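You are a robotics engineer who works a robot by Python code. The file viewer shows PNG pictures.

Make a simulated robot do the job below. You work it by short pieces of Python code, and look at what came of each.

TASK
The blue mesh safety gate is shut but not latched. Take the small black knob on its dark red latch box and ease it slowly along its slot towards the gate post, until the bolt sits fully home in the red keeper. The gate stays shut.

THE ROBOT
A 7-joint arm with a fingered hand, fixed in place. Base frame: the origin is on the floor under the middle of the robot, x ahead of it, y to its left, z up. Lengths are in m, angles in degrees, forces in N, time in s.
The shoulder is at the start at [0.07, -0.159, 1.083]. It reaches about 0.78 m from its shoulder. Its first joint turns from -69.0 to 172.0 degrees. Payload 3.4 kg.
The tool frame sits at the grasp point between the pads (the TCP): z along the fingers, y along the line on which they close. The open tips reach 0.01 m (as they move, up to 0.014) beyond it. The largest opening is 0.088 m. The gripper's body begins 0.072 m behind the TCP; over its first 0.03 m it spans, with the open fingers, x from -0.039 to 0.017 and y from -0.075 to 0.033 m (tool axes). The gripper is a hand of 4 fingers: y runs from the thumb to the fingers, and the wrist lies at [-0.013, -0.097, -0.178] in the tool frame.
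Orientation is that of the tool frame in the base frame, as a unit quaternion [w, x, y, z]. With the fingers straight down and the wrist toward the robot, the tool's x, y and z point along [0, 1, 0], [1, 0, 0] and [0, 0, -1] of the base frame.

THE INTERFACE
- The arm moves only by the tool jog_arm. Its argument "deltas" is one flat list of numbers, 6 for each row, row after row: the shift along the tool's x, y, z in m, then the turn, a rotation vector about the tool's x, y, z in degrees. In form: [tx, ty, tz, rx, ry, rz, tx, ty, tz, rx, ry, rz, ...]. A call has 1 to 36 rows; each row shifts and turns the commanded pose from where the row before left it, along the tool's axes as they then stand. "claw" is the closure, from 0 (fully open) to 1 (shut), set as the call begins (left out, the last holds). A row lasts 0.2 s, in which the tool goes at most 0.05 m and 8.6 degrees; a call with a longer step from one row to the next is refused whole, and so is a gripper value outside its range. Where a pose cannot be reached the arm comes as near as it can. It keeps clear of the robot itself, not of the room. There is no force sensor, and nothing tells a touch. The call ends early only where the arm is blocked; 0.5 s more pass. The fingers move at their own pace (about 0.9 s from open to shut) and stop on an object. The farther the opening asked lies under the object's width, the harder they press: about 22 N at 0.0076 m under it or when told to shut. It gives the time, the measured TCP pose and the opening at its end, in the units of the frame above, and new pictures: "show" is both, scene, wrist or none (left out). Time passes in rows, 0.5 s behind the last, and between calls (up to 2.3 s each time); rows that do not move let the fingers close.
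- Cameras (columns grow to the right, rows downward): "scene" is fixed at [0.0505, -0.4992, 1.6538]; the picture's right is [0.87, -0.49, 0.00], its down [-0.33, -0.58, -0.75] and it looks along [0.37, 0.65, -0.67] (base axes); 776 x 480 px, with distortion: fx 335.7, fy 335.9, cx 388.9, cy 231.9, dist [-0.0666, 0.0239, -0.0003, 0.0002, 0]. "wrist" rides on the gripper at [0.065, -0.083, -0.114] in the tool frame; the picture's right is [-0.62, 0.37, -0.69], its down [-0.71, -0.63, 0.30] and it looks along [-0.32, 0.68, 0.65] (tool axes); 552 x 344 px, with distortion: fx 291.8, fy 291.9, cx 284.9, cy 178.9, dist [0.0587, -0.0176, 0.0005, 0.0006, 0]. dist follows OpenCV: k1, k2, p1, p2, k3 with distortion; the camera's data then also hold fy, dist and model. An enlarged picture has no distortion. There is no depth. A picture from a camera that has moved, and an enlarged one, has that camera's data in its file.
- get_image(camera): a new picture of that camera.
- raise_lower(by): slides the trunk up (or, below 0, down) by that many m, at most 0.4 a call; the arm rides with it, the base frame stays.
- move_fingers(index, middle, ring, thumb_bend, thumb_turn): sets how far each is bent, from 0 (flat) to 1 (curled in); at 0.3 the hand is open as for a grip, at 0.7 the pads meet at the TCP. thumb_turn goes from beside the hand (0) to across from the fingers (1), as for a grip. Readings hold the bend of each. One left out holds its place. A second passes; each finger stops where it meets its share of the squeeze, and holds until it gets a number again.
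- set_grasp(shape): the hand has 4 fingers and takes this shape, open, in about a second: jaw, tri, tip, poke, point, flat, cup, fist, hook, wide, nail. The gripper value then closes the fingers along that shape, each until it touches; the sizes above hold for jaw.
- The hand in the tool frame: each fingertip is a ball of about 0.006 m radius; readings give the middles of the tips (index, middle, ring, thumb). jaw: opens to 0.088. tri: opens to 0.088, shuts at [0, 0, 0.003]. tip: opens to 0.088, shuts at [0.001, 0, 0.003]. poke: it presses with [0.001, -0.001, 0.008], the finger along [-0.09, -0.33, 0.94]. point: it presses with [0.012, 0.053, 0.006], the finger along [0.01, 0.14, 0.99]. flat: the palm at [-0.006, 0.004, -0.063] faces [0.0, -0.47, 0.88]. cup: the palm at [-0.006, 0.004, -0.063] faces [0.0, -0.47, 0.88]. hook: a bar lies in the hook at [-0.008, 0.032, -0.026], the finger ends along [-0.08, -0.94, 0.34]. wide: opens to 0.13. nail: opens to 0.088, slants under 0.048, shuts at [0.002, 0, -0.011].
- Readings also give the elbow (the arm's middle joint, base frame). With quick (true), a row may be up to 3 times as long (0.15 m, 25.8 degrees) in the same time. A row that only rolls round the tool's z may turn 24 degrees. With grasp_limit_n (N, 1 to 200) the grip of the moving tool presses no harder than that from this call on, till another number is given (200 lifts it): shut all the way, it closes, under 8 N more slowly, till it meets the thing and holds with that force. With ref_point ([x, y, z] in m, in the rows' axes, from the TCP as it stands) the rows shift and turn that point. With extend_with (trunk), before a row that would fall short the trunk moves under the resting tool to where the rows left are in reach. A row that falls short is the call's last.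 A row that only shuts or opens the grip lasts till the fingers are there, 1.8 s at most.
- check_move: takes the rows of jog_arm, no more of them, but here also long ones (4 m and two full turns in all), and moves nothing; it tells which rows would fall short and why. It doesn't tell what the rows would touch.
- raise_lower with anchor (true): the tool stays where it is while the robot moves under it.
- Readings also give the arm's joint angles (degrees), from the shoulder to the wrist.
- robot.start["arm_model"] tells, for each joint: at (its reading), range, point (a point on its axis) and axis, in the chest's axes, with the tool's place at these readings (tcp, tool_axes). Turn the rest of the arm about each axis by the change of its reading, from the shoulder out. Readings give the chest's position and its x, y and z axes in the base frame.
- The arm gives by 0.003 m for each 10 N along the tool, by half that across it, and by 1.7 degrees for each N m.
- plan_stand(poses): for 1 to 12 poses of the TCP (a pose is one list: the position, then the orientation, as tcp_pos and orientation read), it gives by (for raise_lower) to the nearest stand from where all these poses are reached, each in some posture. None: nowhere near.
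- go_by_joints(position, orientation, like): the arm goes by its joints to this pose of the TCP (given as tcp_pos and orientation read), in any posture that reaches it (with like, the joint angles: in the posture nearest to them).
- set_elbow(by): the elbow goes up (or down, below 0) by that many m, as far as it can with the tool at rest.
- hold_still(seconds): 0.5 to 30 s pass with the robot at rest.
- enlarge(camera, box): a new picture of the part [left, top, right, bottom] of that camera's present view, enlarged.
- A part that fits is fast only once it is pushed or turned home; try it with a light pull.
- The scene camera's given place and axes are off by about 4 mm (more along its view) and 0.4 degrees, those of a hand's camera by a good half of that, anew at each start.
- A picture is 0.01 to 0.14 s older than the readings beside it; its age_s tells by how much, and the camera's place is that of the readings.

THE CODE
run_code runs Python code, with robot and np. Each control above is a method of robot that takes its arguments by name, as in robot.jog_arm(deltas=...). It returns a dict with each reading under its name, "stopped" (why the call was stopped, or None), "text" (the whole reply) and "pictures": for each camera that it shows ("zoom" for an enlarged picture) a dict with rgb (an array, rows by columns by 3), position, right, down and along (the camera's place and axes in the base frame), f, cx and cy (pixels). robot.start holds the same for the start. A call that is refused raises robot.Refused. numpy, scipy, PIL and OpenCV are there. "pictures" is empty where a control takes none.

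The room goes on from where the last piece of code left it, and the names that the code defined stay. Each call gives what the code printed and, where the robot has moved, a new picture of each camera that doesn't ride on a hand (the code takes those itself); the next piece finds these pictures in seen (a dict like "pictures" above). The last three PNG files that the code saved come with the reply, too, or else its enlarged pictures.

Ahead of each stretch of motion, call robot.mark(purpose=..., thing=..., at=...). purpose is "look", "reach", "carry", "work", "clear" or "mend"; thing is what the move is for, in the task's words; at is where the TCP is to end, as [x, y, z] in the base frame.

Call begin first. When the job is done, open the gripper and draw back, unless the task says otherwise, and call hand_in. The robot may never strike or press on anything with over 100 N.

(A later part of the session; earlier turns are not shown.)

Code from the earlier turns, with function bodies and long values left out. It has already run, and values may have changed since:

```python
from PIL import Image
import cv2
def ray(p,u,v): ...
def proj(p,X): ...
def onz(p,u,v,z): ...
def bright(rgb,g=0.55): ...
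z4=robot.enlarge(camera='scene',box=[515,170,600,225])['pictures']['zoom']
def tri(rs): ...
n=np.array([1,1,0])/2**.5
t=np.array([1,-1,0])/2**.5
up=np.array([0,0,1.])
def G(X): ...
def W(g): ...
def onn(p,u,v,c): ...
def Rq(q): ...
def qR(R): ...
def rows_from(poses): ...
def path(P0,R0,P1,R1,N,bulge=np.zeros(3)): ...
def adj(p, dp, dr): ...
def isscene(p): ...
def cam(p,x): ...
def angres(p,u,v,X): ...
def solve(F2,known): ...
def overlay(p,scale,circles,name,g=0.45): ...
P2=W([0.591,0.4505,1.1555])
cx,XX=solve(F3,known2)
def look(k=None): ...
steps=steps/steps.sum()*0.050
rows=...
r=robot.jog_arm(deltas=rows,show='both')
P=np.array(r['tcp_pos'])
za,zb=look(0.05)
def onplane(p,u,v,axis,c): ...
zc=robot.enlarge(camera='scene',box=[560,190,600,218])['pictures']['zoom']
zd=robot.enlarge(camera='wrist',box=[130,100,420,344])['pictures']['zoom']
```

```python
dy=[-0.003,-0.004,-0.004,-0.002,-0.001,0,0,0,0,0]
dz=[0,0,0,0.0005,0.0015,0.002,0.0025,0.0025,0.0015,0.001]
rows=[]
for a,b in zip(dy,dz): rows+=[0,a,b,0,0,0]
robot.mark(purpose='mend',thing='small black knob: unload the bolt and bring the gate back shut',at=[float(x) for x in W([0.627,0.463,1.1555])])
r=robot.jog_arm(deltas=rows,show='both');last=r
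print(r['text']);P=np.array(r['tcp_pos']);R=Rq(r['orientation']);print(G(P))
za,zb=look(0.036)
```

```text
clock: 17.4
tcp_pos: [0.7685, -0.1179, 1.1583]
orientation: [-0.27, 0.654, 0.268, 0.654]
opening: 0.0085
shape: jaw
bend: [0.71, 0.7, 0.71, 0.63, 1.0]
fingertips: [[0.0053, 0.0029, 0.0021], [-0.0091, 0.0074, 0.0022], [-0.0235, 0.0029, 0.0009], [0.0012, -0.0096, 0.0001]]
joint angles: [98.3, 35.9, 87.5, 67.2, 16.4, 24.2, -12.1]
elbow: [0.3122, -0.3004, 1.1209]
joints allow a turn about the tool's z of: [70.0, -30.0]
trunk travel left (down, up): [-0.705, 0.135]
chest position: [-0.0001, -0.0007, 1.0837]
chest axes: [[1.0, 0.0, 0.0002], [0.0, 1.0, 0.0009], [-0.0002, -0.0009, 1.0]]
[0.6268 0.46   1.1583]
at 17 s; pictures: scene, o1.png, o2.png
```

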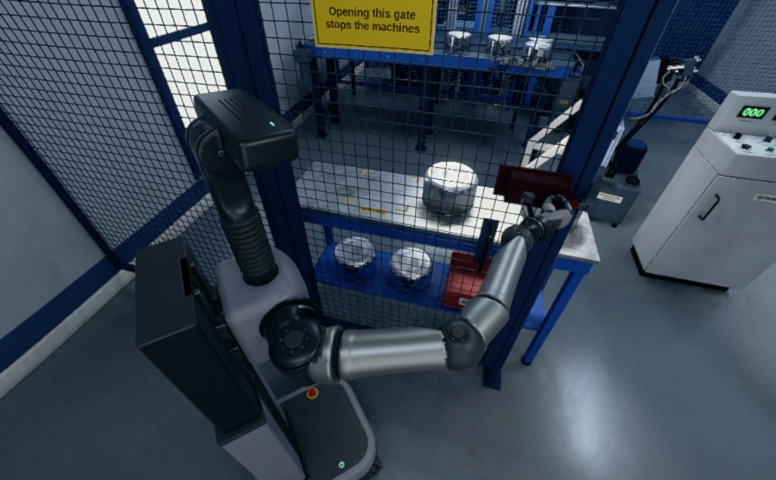

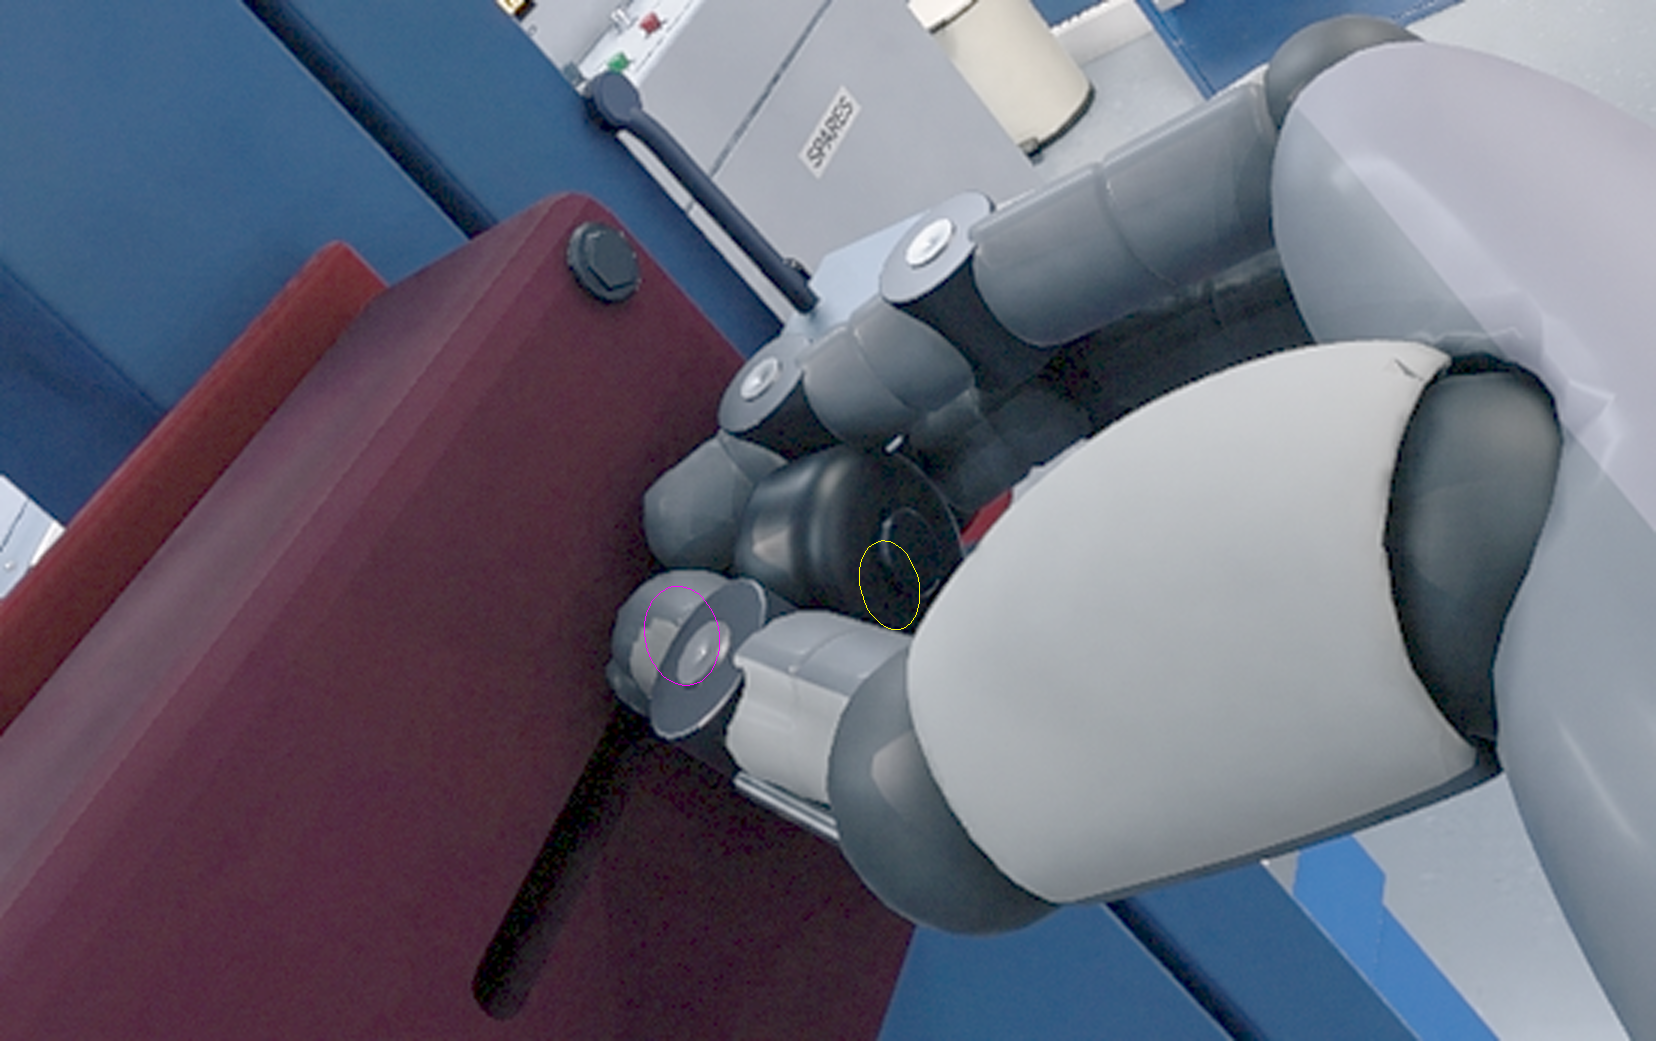

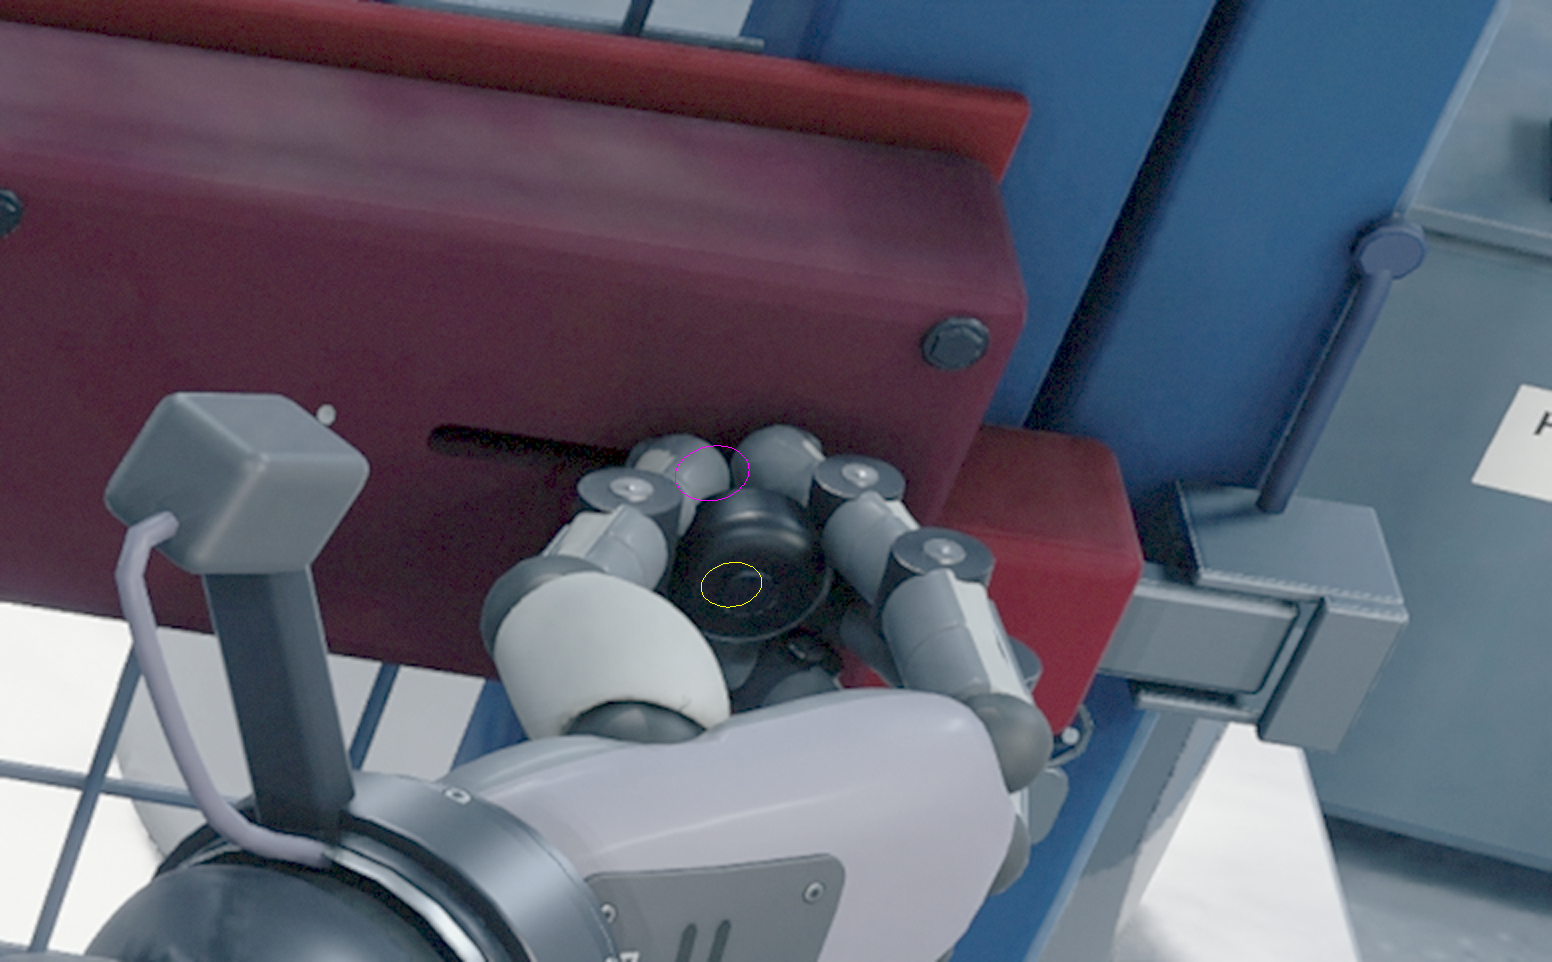

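```python
for k,uv in [('screwTR',(955/2,343/2)),('plateTR',(1028/2,97/2)),('cap',(750/2,592/2))]:
    X=onplane(zb,*uv,up,XX[k][2]);print(k,G(X),G(X)-G(XX[k]))
zc=robot.enlarge(camera='scene',box=[560,190,600,218])['pictures']['zoom']
Image.fromarray(bright(zc['rgb'],0.5)).resize((1552,962),Image.LANCZOS).save('zc.png')
```

```text
screwTR [0.6506 0.4713 1.1824] [ 0.0001 -0.0018  0.    ]
plateTR [0.662  0.5205 1.1965] [-0.0004 -0.0015  0.    ]
cap [0.6294 0.4441 1.1524] [ 0.0386 -0.0014  0.    ]
at 17 s; pictures: zc.png
```

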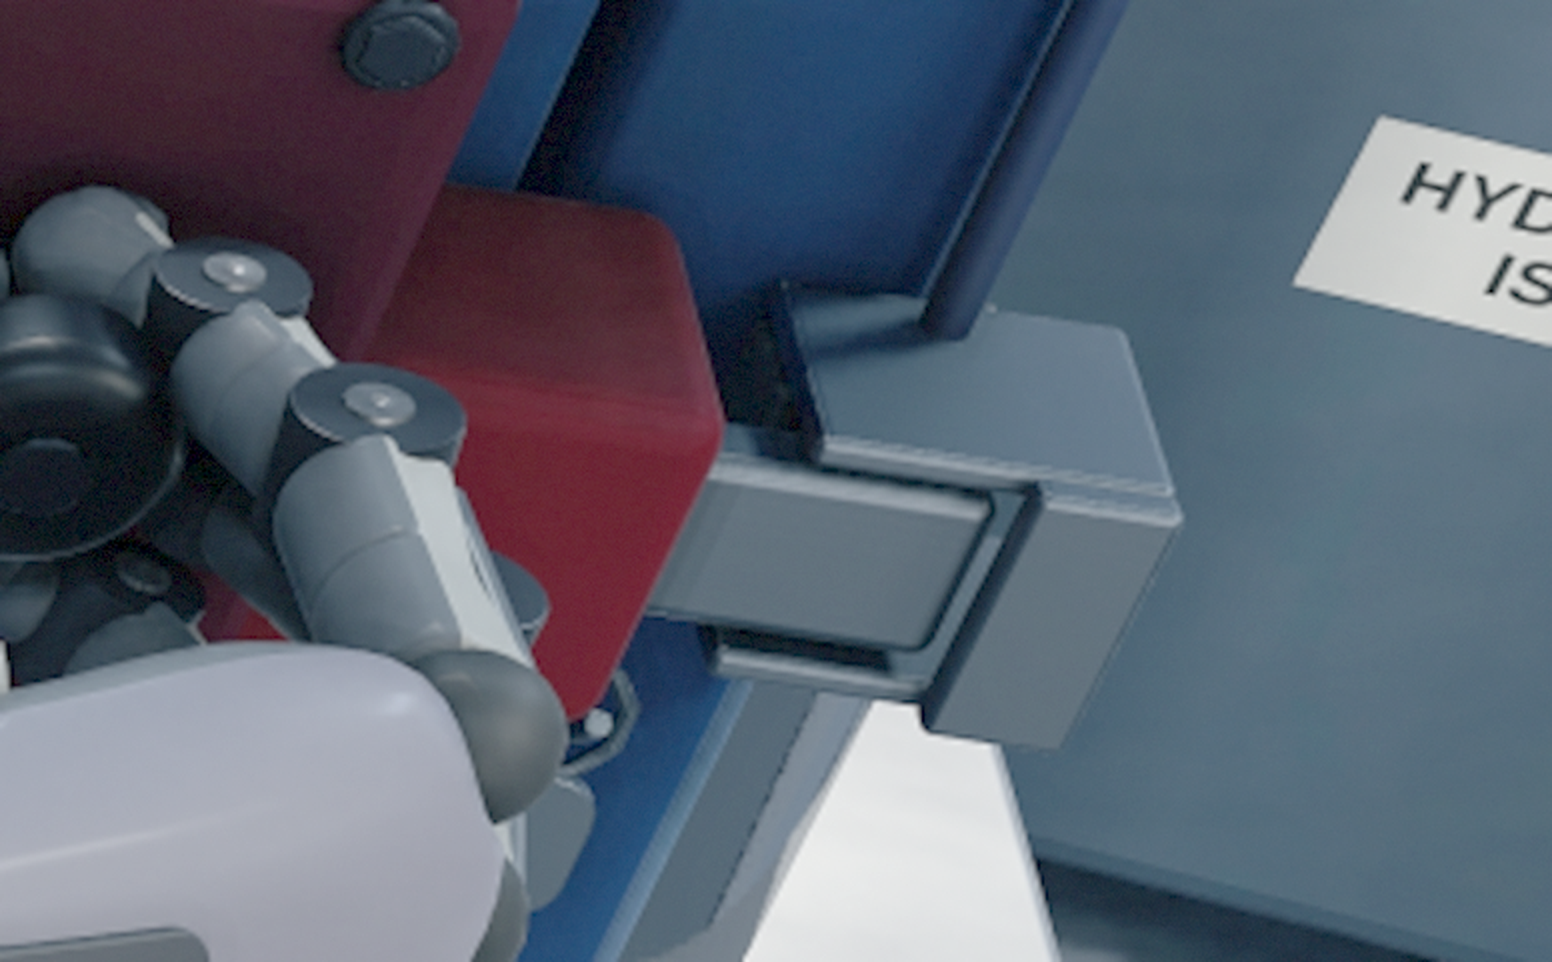

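```python
dy=[0.0003,0.0007]+[0.0012]*12+[0.0006]
dz=[0.0007,0.0005,0.0003]+[0]*12
rows=[]
for a,b in zip(dy,dz): rows+=[0,a,b,0,0,0]
print(sum(dy))
robot.mark(purpose='work',thing='small black knob: slide the bolt fully home in the keeper',at=[float(x) for x in W([0.643,0.4645,1.1555])])
r=robot.jog_arm(deltas=rows,show='both');last=r
print(r['text']);P=np.array(r['tcp_pos']);R=Rq(r['orientation']);print(G(P))
za,zb=look(0.052)
zc=robot.enlarge(camera='scene',box=[560,190,600,218])['pictures']['zoom']
Image.fromarray(bright(zc['rgb'],0.5)).resize((1552,962),Image.LANCZOS).save('zc.png')
```

```text
0.016
clock: 20.8
tcp_pos: [0.7797, -0.1258, 1.1575]
orientation: [-0.271, 0.652, 0.269, 0.655]
opening: 0.0075
shape: jaw
bend: [0.71, 0.7, 0.71, 0.63, 1.0]
fingertips: [[0.0053, 0.0029, 0.0021], [-0.0099, 0.0068, 0.0022], [-0.0235, 0.0029, 0.0009], [0.0011, -0.01, 0.0009]]
joint angles: [98.3, 34.2, 86.6, 61.9, 17.3, 20.4, -12.6]
elbow: [0.315, -0.2933, 1.1188]
joints allow a turn about the tool's z of: [10.0, -20.0]
trunk travel left (down, up): [-0.705, 0.135]
chest position: [-0.0002, -0.0002, 1.0846]
chest axes: [[1.0, 0.0, 0.001], [0.0, 1.0, 0.0006], [-0.001, -0.0006, 1.0]]
[0.6403 0.4624 1.1575]
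at 21 s; pictures: scene, o1.png, o2.png, zc.png
```

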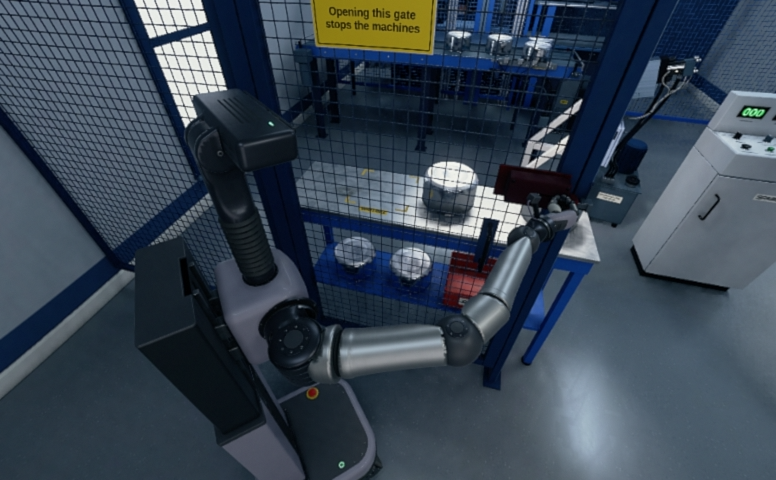

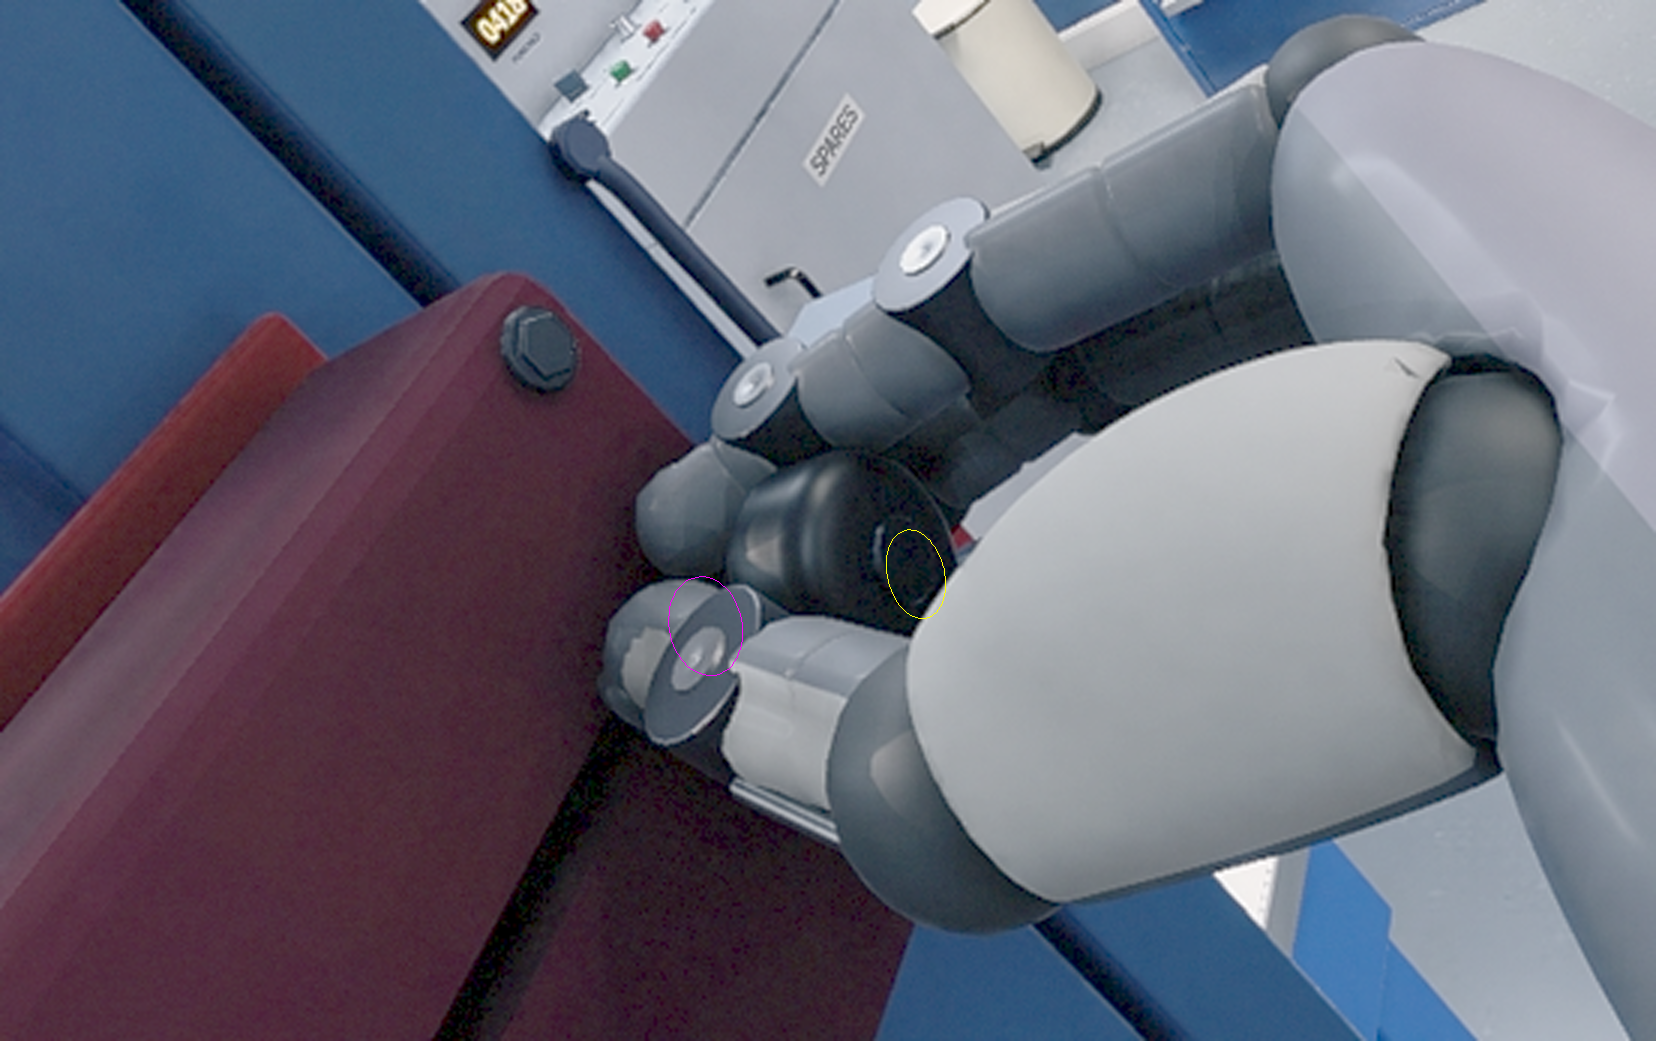

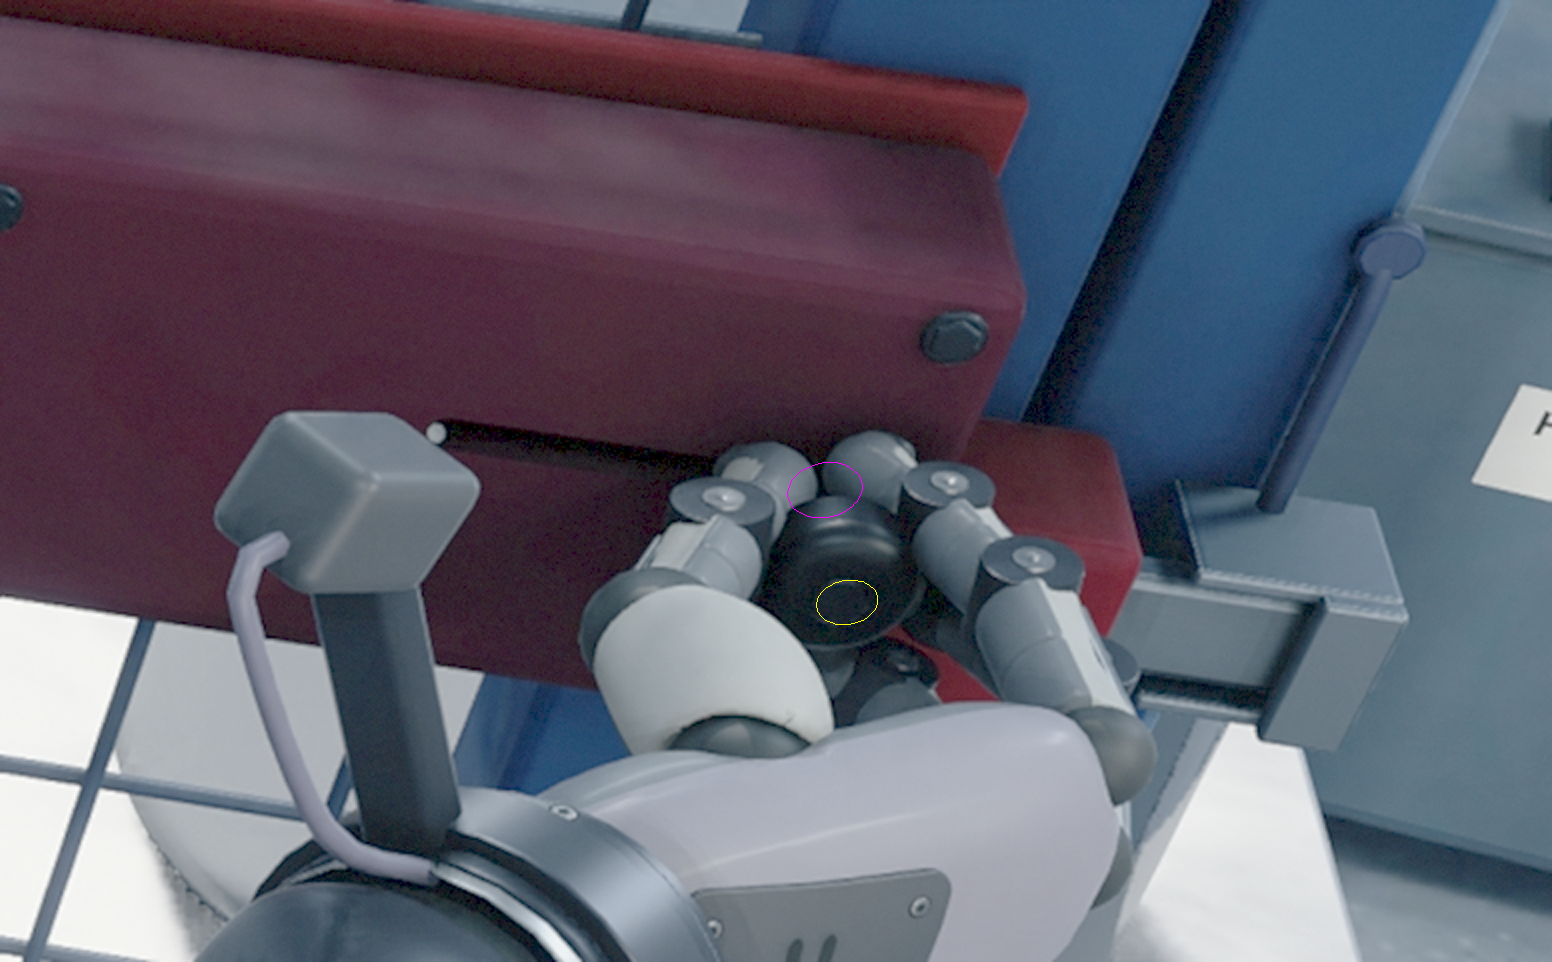

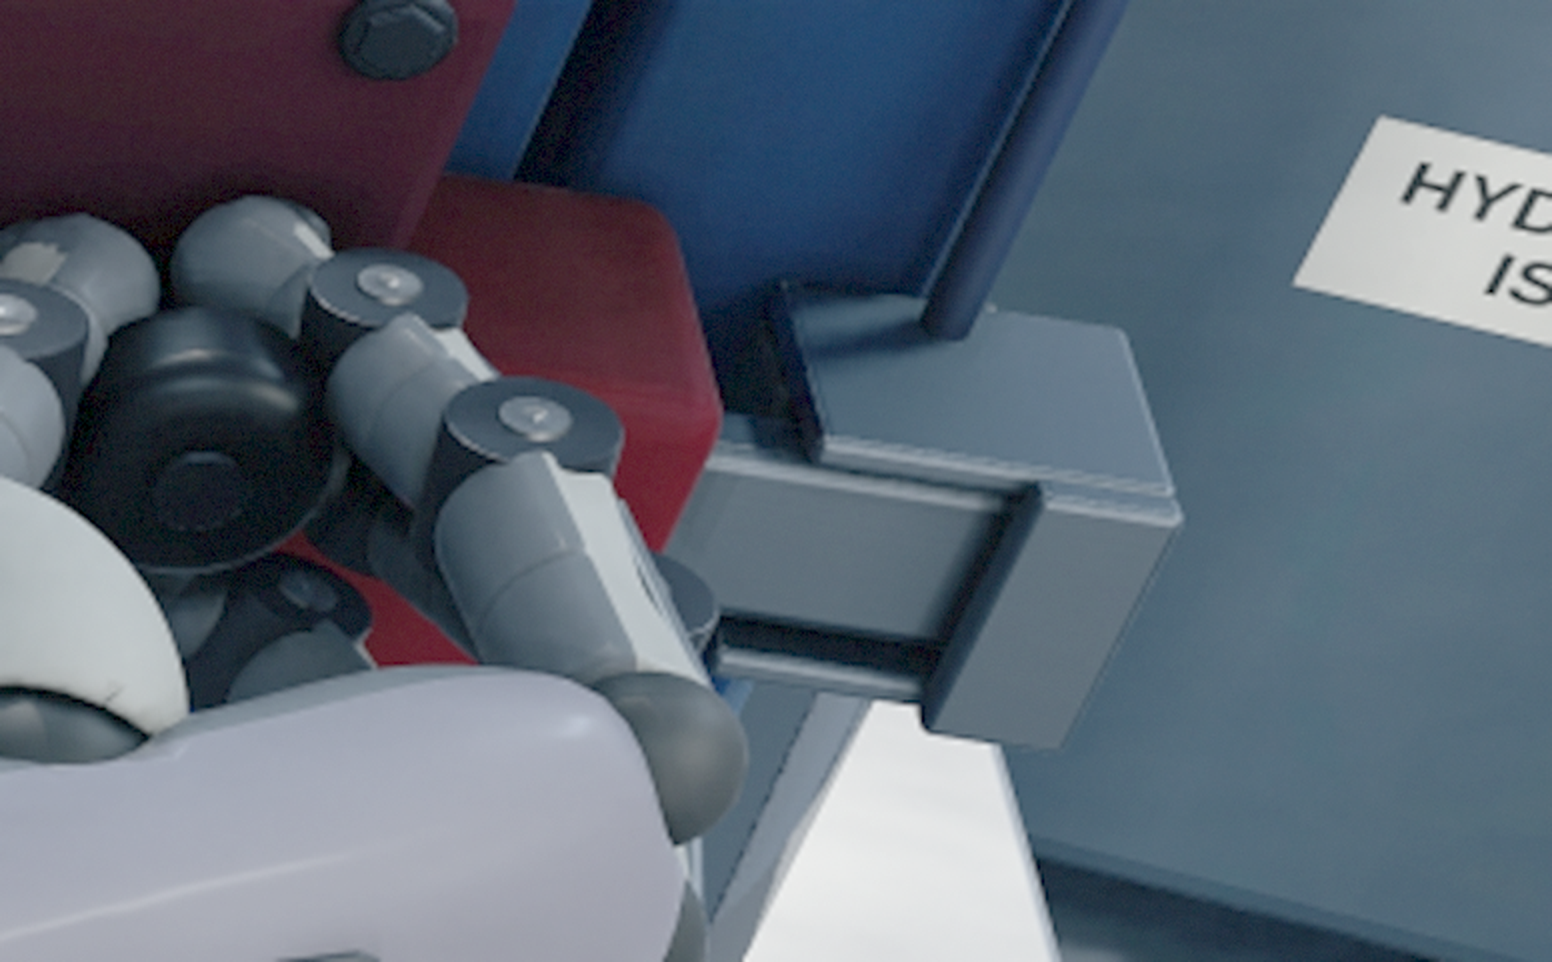

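```python
zb_prev=zb
rows=[]
for a in [0.0008,0.0008,0.0008,0.0006]: rows+=[0,a,0,0,0,0]
robot.mark(purpose='work',thing='small black knob: seat the bolt fully home',at=[float(x) for x in W([0.644,0.4635,1.1565])])
r=robot.jog_arm(deltas=rows,show='both');last=r
print(r['text']);P=np.array(r['tcp_pos']);R=Rq(r['orientation']);print(G(P))
za,zb=look(0.052)
def shift(a,b,box,m=25):
    l,tp,rr,bt=box
    A=cv2.cvtColor(bright(a['rgb'],0.45),cv2.COLOR_RGB2GRAY).astype(np.float32);B=cv2.cvtColor(bright(b['rgb'],0.45),cv2.COLOR_RGB2GRAY).astype(np.float32)
    A=cv2.resize(cv2.GaussianBlur(A,(0,0),1),None,fx=4,fy=4,interpolation=cv2.INTER_CUBIC);B=cv2.resize(cv2.GaussianBlur(B,(0,0),1),None,fx=4,fy=4,interpolation=cv2.INTER_CUBIC)
    res=cv2.matchTemplate(B[4*(tp-m):4*(bt+m),4*(l-m):4*(rr+m)],A[4*tp:4*bt,4*l:4*rr],cv2.TM_CCOEFF_NORMED)
    _,mx,_,loc=cv2.minMaxLoc(res);return (loc[0]/4-m,loc[1]/4-m,mx)
print('knob px shift (3.6 px/mm)',shift(zb_prev,zb,(398,255,448,318)),'screw',shift(zb_prev,zb,(455,150,500,190)))
```

```text
clock: 21.7
tcp_pos: [0.78, -0.1281, 1.1572]
orientation: [-0.27, 0.653, 0.271, 0.654]
opening: 0.008
shape: jaw
bend: [0.71, 0.7, 0.71, 0.63, 1.0]
fingertips: [[0.0053, 0.0029, 0.0021], [-0.0099, 0.0068, 0.0022], [-0.0235, 0.0029, 0.0009], [0.0011, -0.01, 0.0009]]
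joint angles: [98.4, 34.0, 86.4, 61.2, 17.6, 19.7, -12.7]
elbow: [0.3167, -0.2905, 1.1192]
joints allow a turn about the tool's z of: [10.0, -20.0]
trunk travel left (down, up): [-0.705, 0.135]
chest position: [-0.0005, 0.0, 1.0846]
chest axes: [[1.0, 0.0, 0.0013], [0.0, 1.0, 0.0005], [-0.0013, -0.0005, 1.0]]
[0.6421 0.461  1.1572]
knob px shift (3.6 px/mm) (5.75, 0.75, 0.9899525046348572) screw (0.0, 0.0, 0.9874115586280823)
at 22 s; pictures: scene, o1.png, o2.png
```

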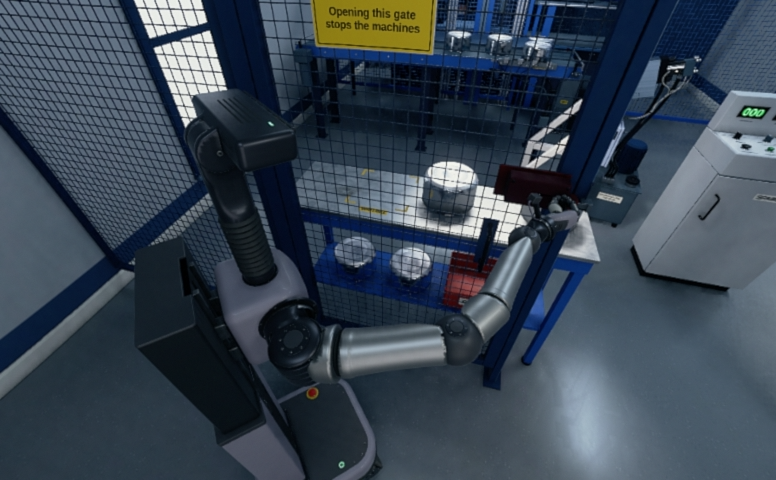

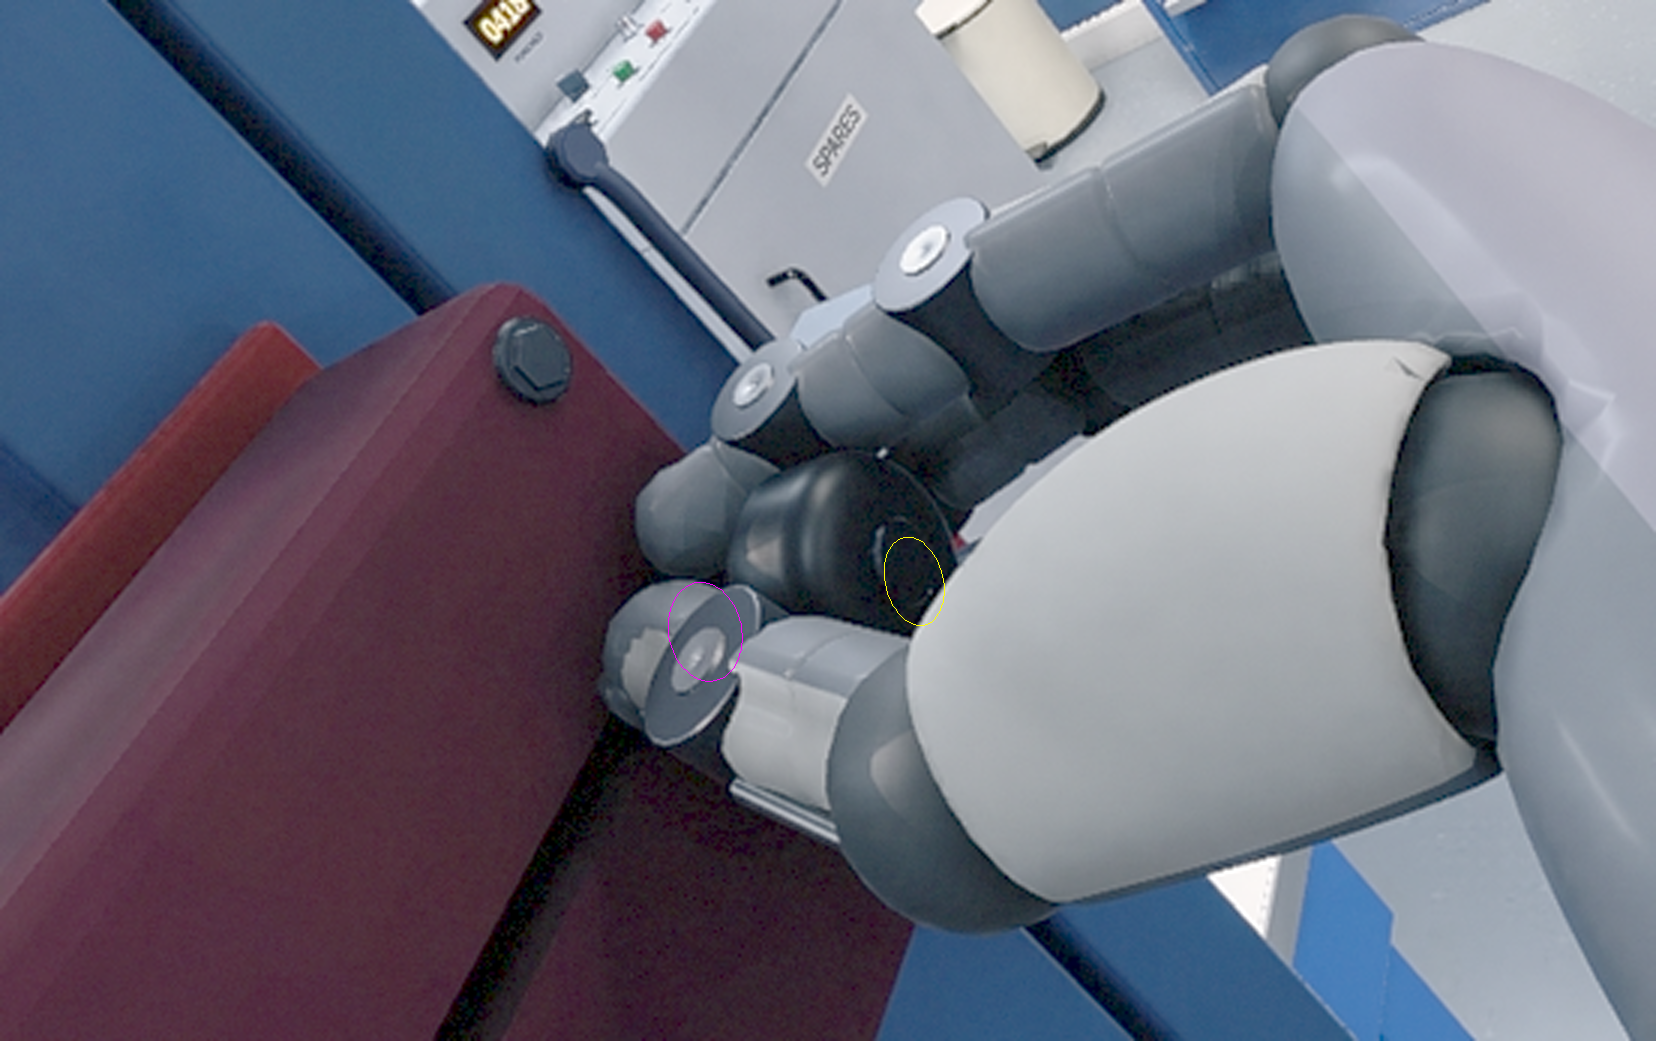

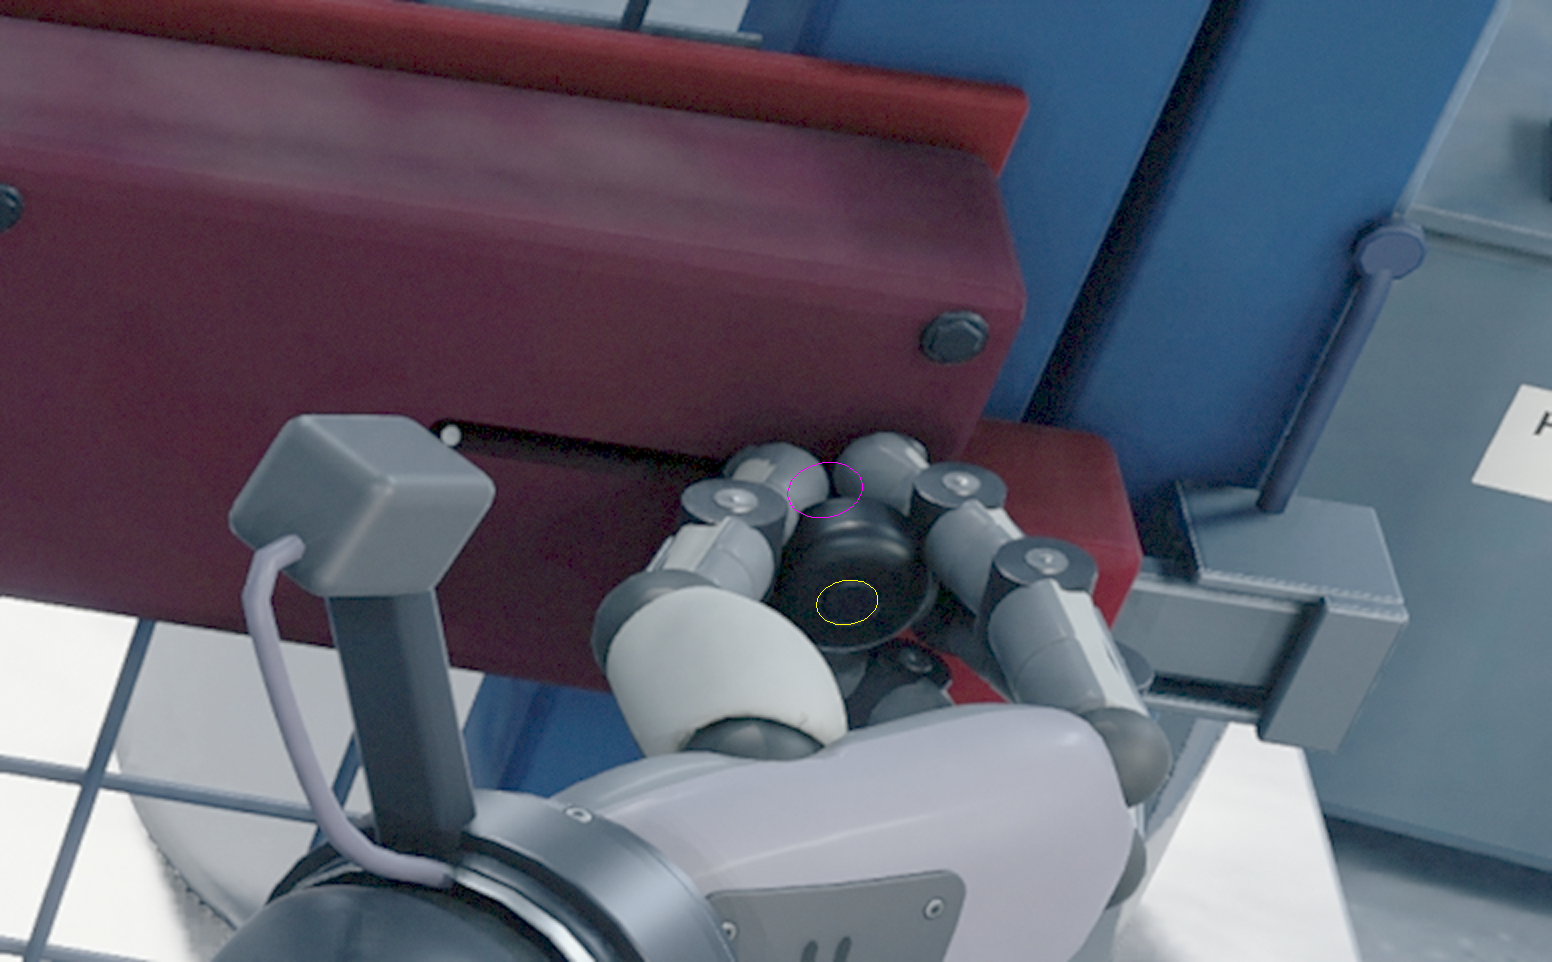

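```python
zb_prev=zb
print('slot',G(onplane(zb,431/2,432/2,n,0.4745)),G(onplane(z4,428,246,n,0.4745)))
rows=[]
for a in [0.0008,0.0009,0.0008]: rows+=[0,a,0,0,0,0]
robot.mark(purpose='work',thing='small black knob: seat the bolt fully home',at=[float(x) for x in W([0.645,0.462,1.157])])
r=robot.jog_arm(deltas=rows,show='both');last=r
print(r['text']);P=np.array(r['tcp_pos']);R=Rq(r['orientation']);print(G(P))
za,zb=look(0.053)
print('knob px shift (3.6 px/mm)',shift(zb_prev,zb,(404,256,454,319)),'screw',shift(zb_prev,zb,(455,150,500,190)))
```

```text
slot [0.5867 0.4745 1.1521] [0.6472 0.4745 1.1527]
clock: 22.5
tcp_pos: [0.7804, -0.1284, 1.1575]
orientation: [-0.27, 0.652, 0.272, 0.654]
opening: 0.008
shape: jaw
bend: [0.71, 0.71, 0.71, 0.63, 1.0]
fingertips: [[0.0043, 0.0025, 0.0021], [-0.009, 0.0064, 0.0005], [-0.0235, 0.0029, 0.0009], [0.0004, -0.01, 0.0014]]
joint angles: [98.5, 33.8, 86.1, 60.4, 17.9, 18.9, -12.9]
elbow: [0.3143, -0.2903, 1.1171]
joints allow a turn about the tool's z of: [10.0, -20.0]
trunk travel left (down, up): [-0.705, 0.135]
chest position: [-0.002, 0.0011, 1.085]
chest axes: [[1.0, 0.0001, 0.0023], [-0.0001, 1.0, 0.0001], [-0.0023, -0.0001, 1.0]]
[0.6426 0.461  1.1575]
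knob px shift (3.6 px/mm) (0.5, -0.25, 0.9806535243988037) screw (0.0, 0.0, 0.9885367751121521)
at 23 s; pictures: scene, o1.png, o2.png
```

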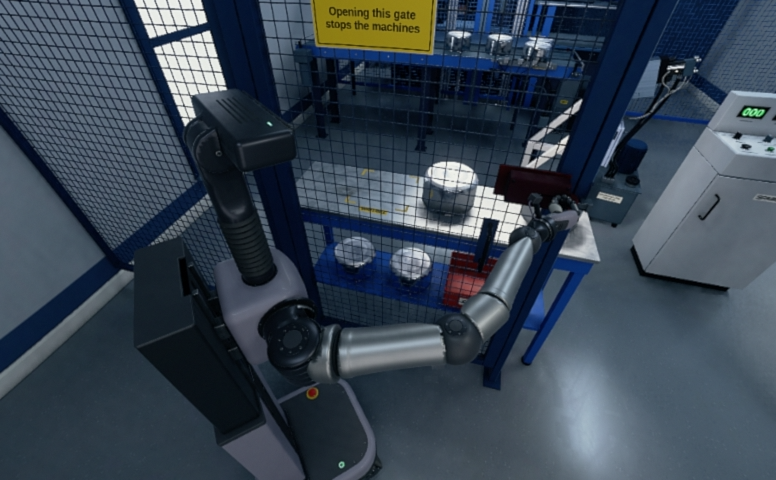

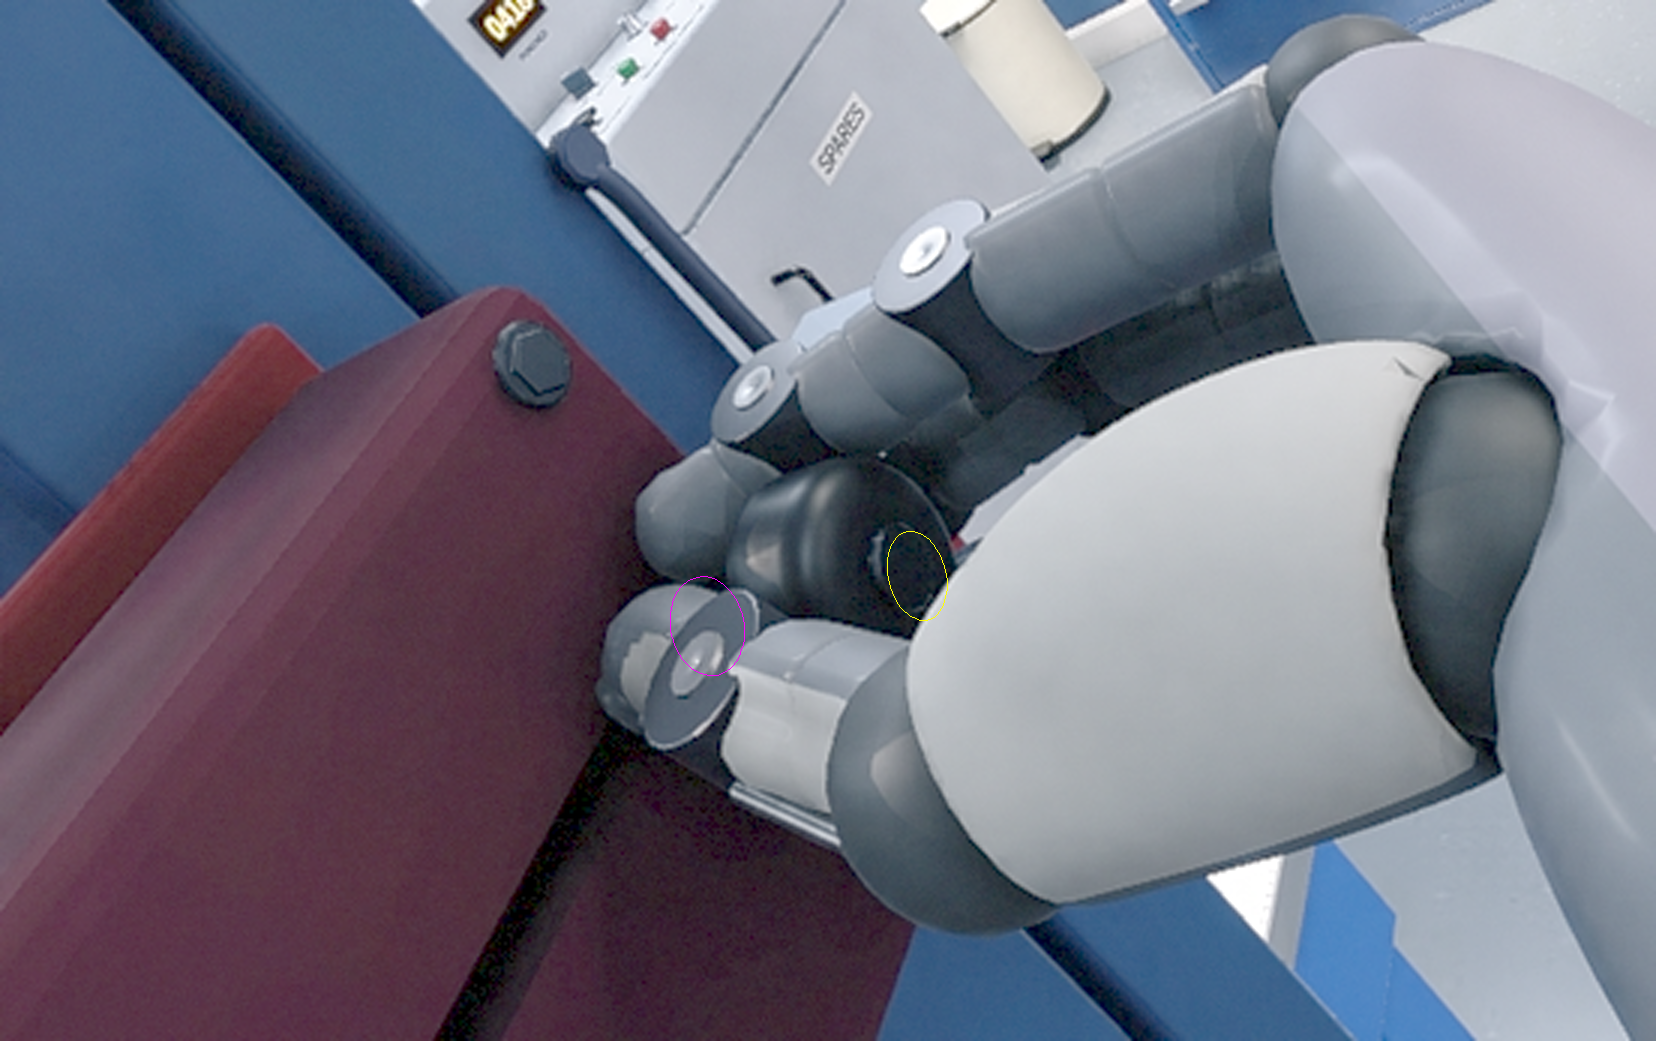

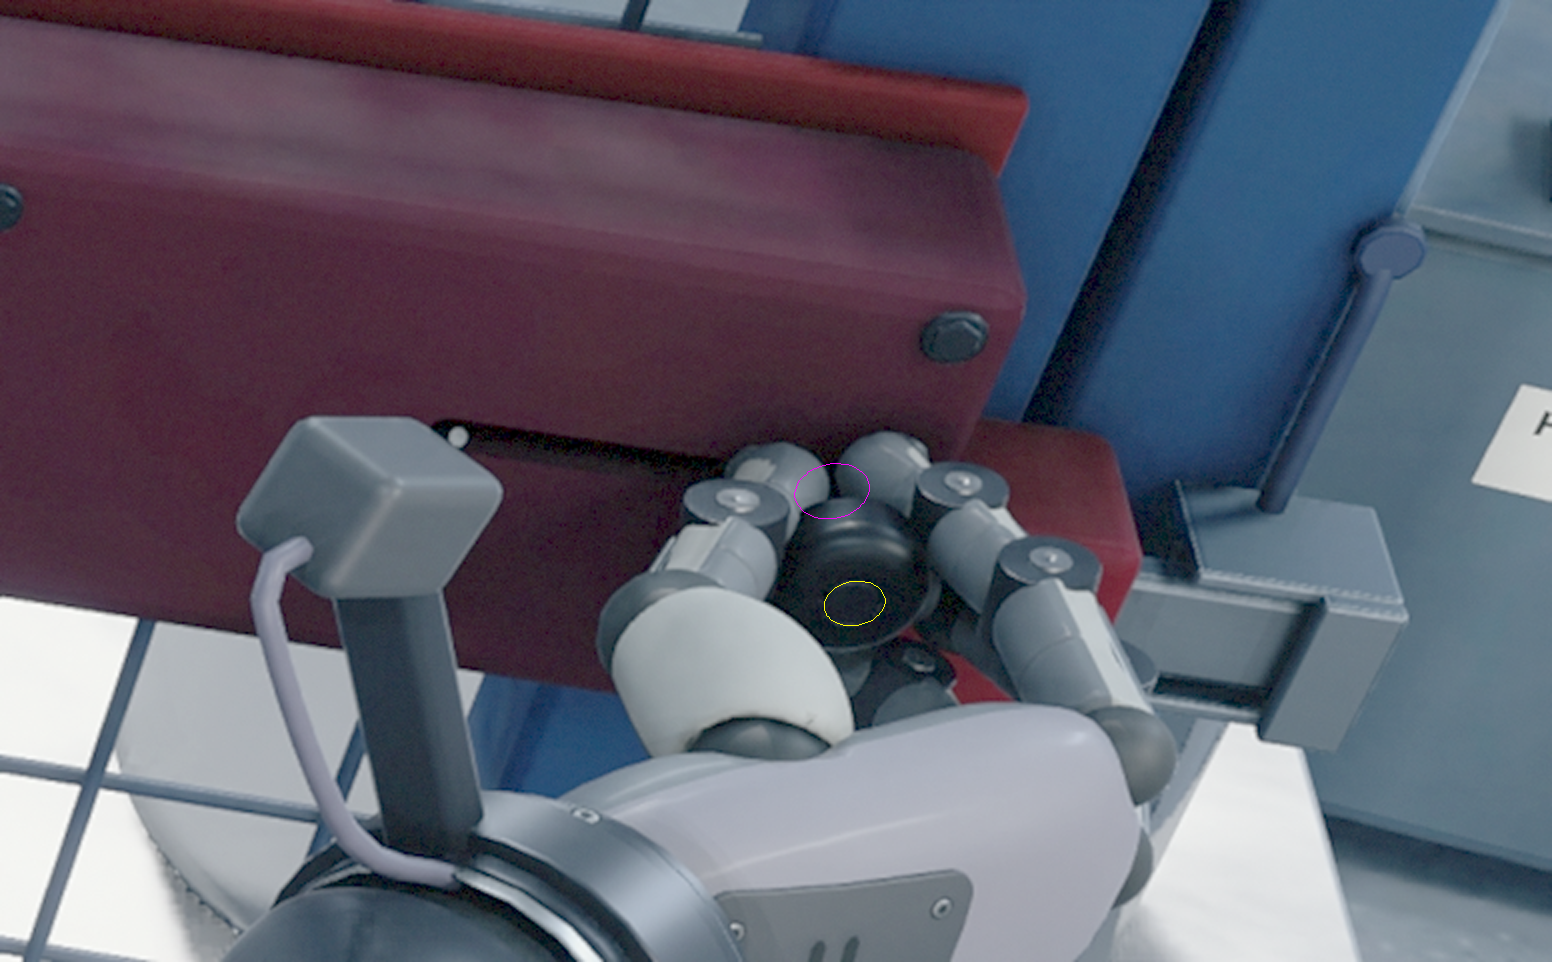

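```python
zb_prev=zb
dy=[-0.0025,-0.0015,0,0,0,0,0,0,0,0,0]
dz=[-0.004,-0.003,-0.003,-0.006,-0.012,-0.02,-0.025,-0.025,-0.02,-0.012,-0.005]
rows=[]
for a,b in zip(dy,dz): rows+=[0,a,b,0,0,0]
print(robot.check_move(deltas=rows)['text'])
robot.mark(purpose='clear',thing='small black knob',at=[float(x) for x in W([0.6445,0.4648+sum(dz),1.1555])])
r=robot.jog_arm(deltas=rows,claw=0.0,show='both');last=r
print(r['text']);P=np.array(r['tcp_pos']);R=Rq(r['orientation']);print(G(P))
zb=robot.enlarge(camera='scene',box=[515,170,600,225])['pictures']['zoom']
Image.fromarray(bright(zb['rgb'],0.45)).resize((1552,962),Image.LANCZOS).save('o2.png')
za=robot.enlarge(camera='wrist',box=[80,190,260,320])['pictures']['zoom']
Image.fromarray(bright(za['rgb'],0.5)).resize((1104,694),Image.LANCZOS).save('o1.png')
print('knob px shift (3.6 px/mm)',shift(zb_prev,zb,(408,262,452,319)),'screw vs start',shift(z4,zb,(455,150,500,190)))
```

```text
every row is in reach
fingertips at the last pose, as now bent (base frame): [[0.69, -0.224, 1.159], [0.693, -0.228, 1.145], [0.69, -0.225, 1.131], [0.681, -0.216, 1.154]]
clock: 25.4
tcp_pos: [0.6885, -0.2259, 1.1541]
orientation: [-0.271, 0.653, 0.27, 0.654]
opening: 0.0826
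shape: jaw
bend: [0.3, 0.3, 0.3, 0.34, 0.97]
fingertips: [[0.0045, 0.0491, 0.0017], [-0.0081, 0.0498, 0.0043], [-0.0225, 0.0502, 0.0012], [-0.0001, -0.0514, 0.0006]]
joint angles: [102.7, 62.2, 83.5, 90.5, 18.6, 20.9, -13.4]
elbow: [0.2236, -0.3937, 1.114]
joints allow a turn about the tool's z of: [110.0, -30.0]
trunk travel left (down, up): [-0.705, 0.135]
chest position: [0.0013, -0.0013, 1.0846]
chest axes: [[1.0, 0.0, -0.0007], [0.0, 1.0, 0.0015], [0.0007, -0.0015, 1.0]]
[0.6466 0.3271 1.1541]
knob px shift (3.6 px/mm) (1.75, 4.0, 0.899998128414154) screw vs start (0.75, 4.25, 0.895696222782135)
at 25 s; pictures: scene, o2.png, o1.png
```

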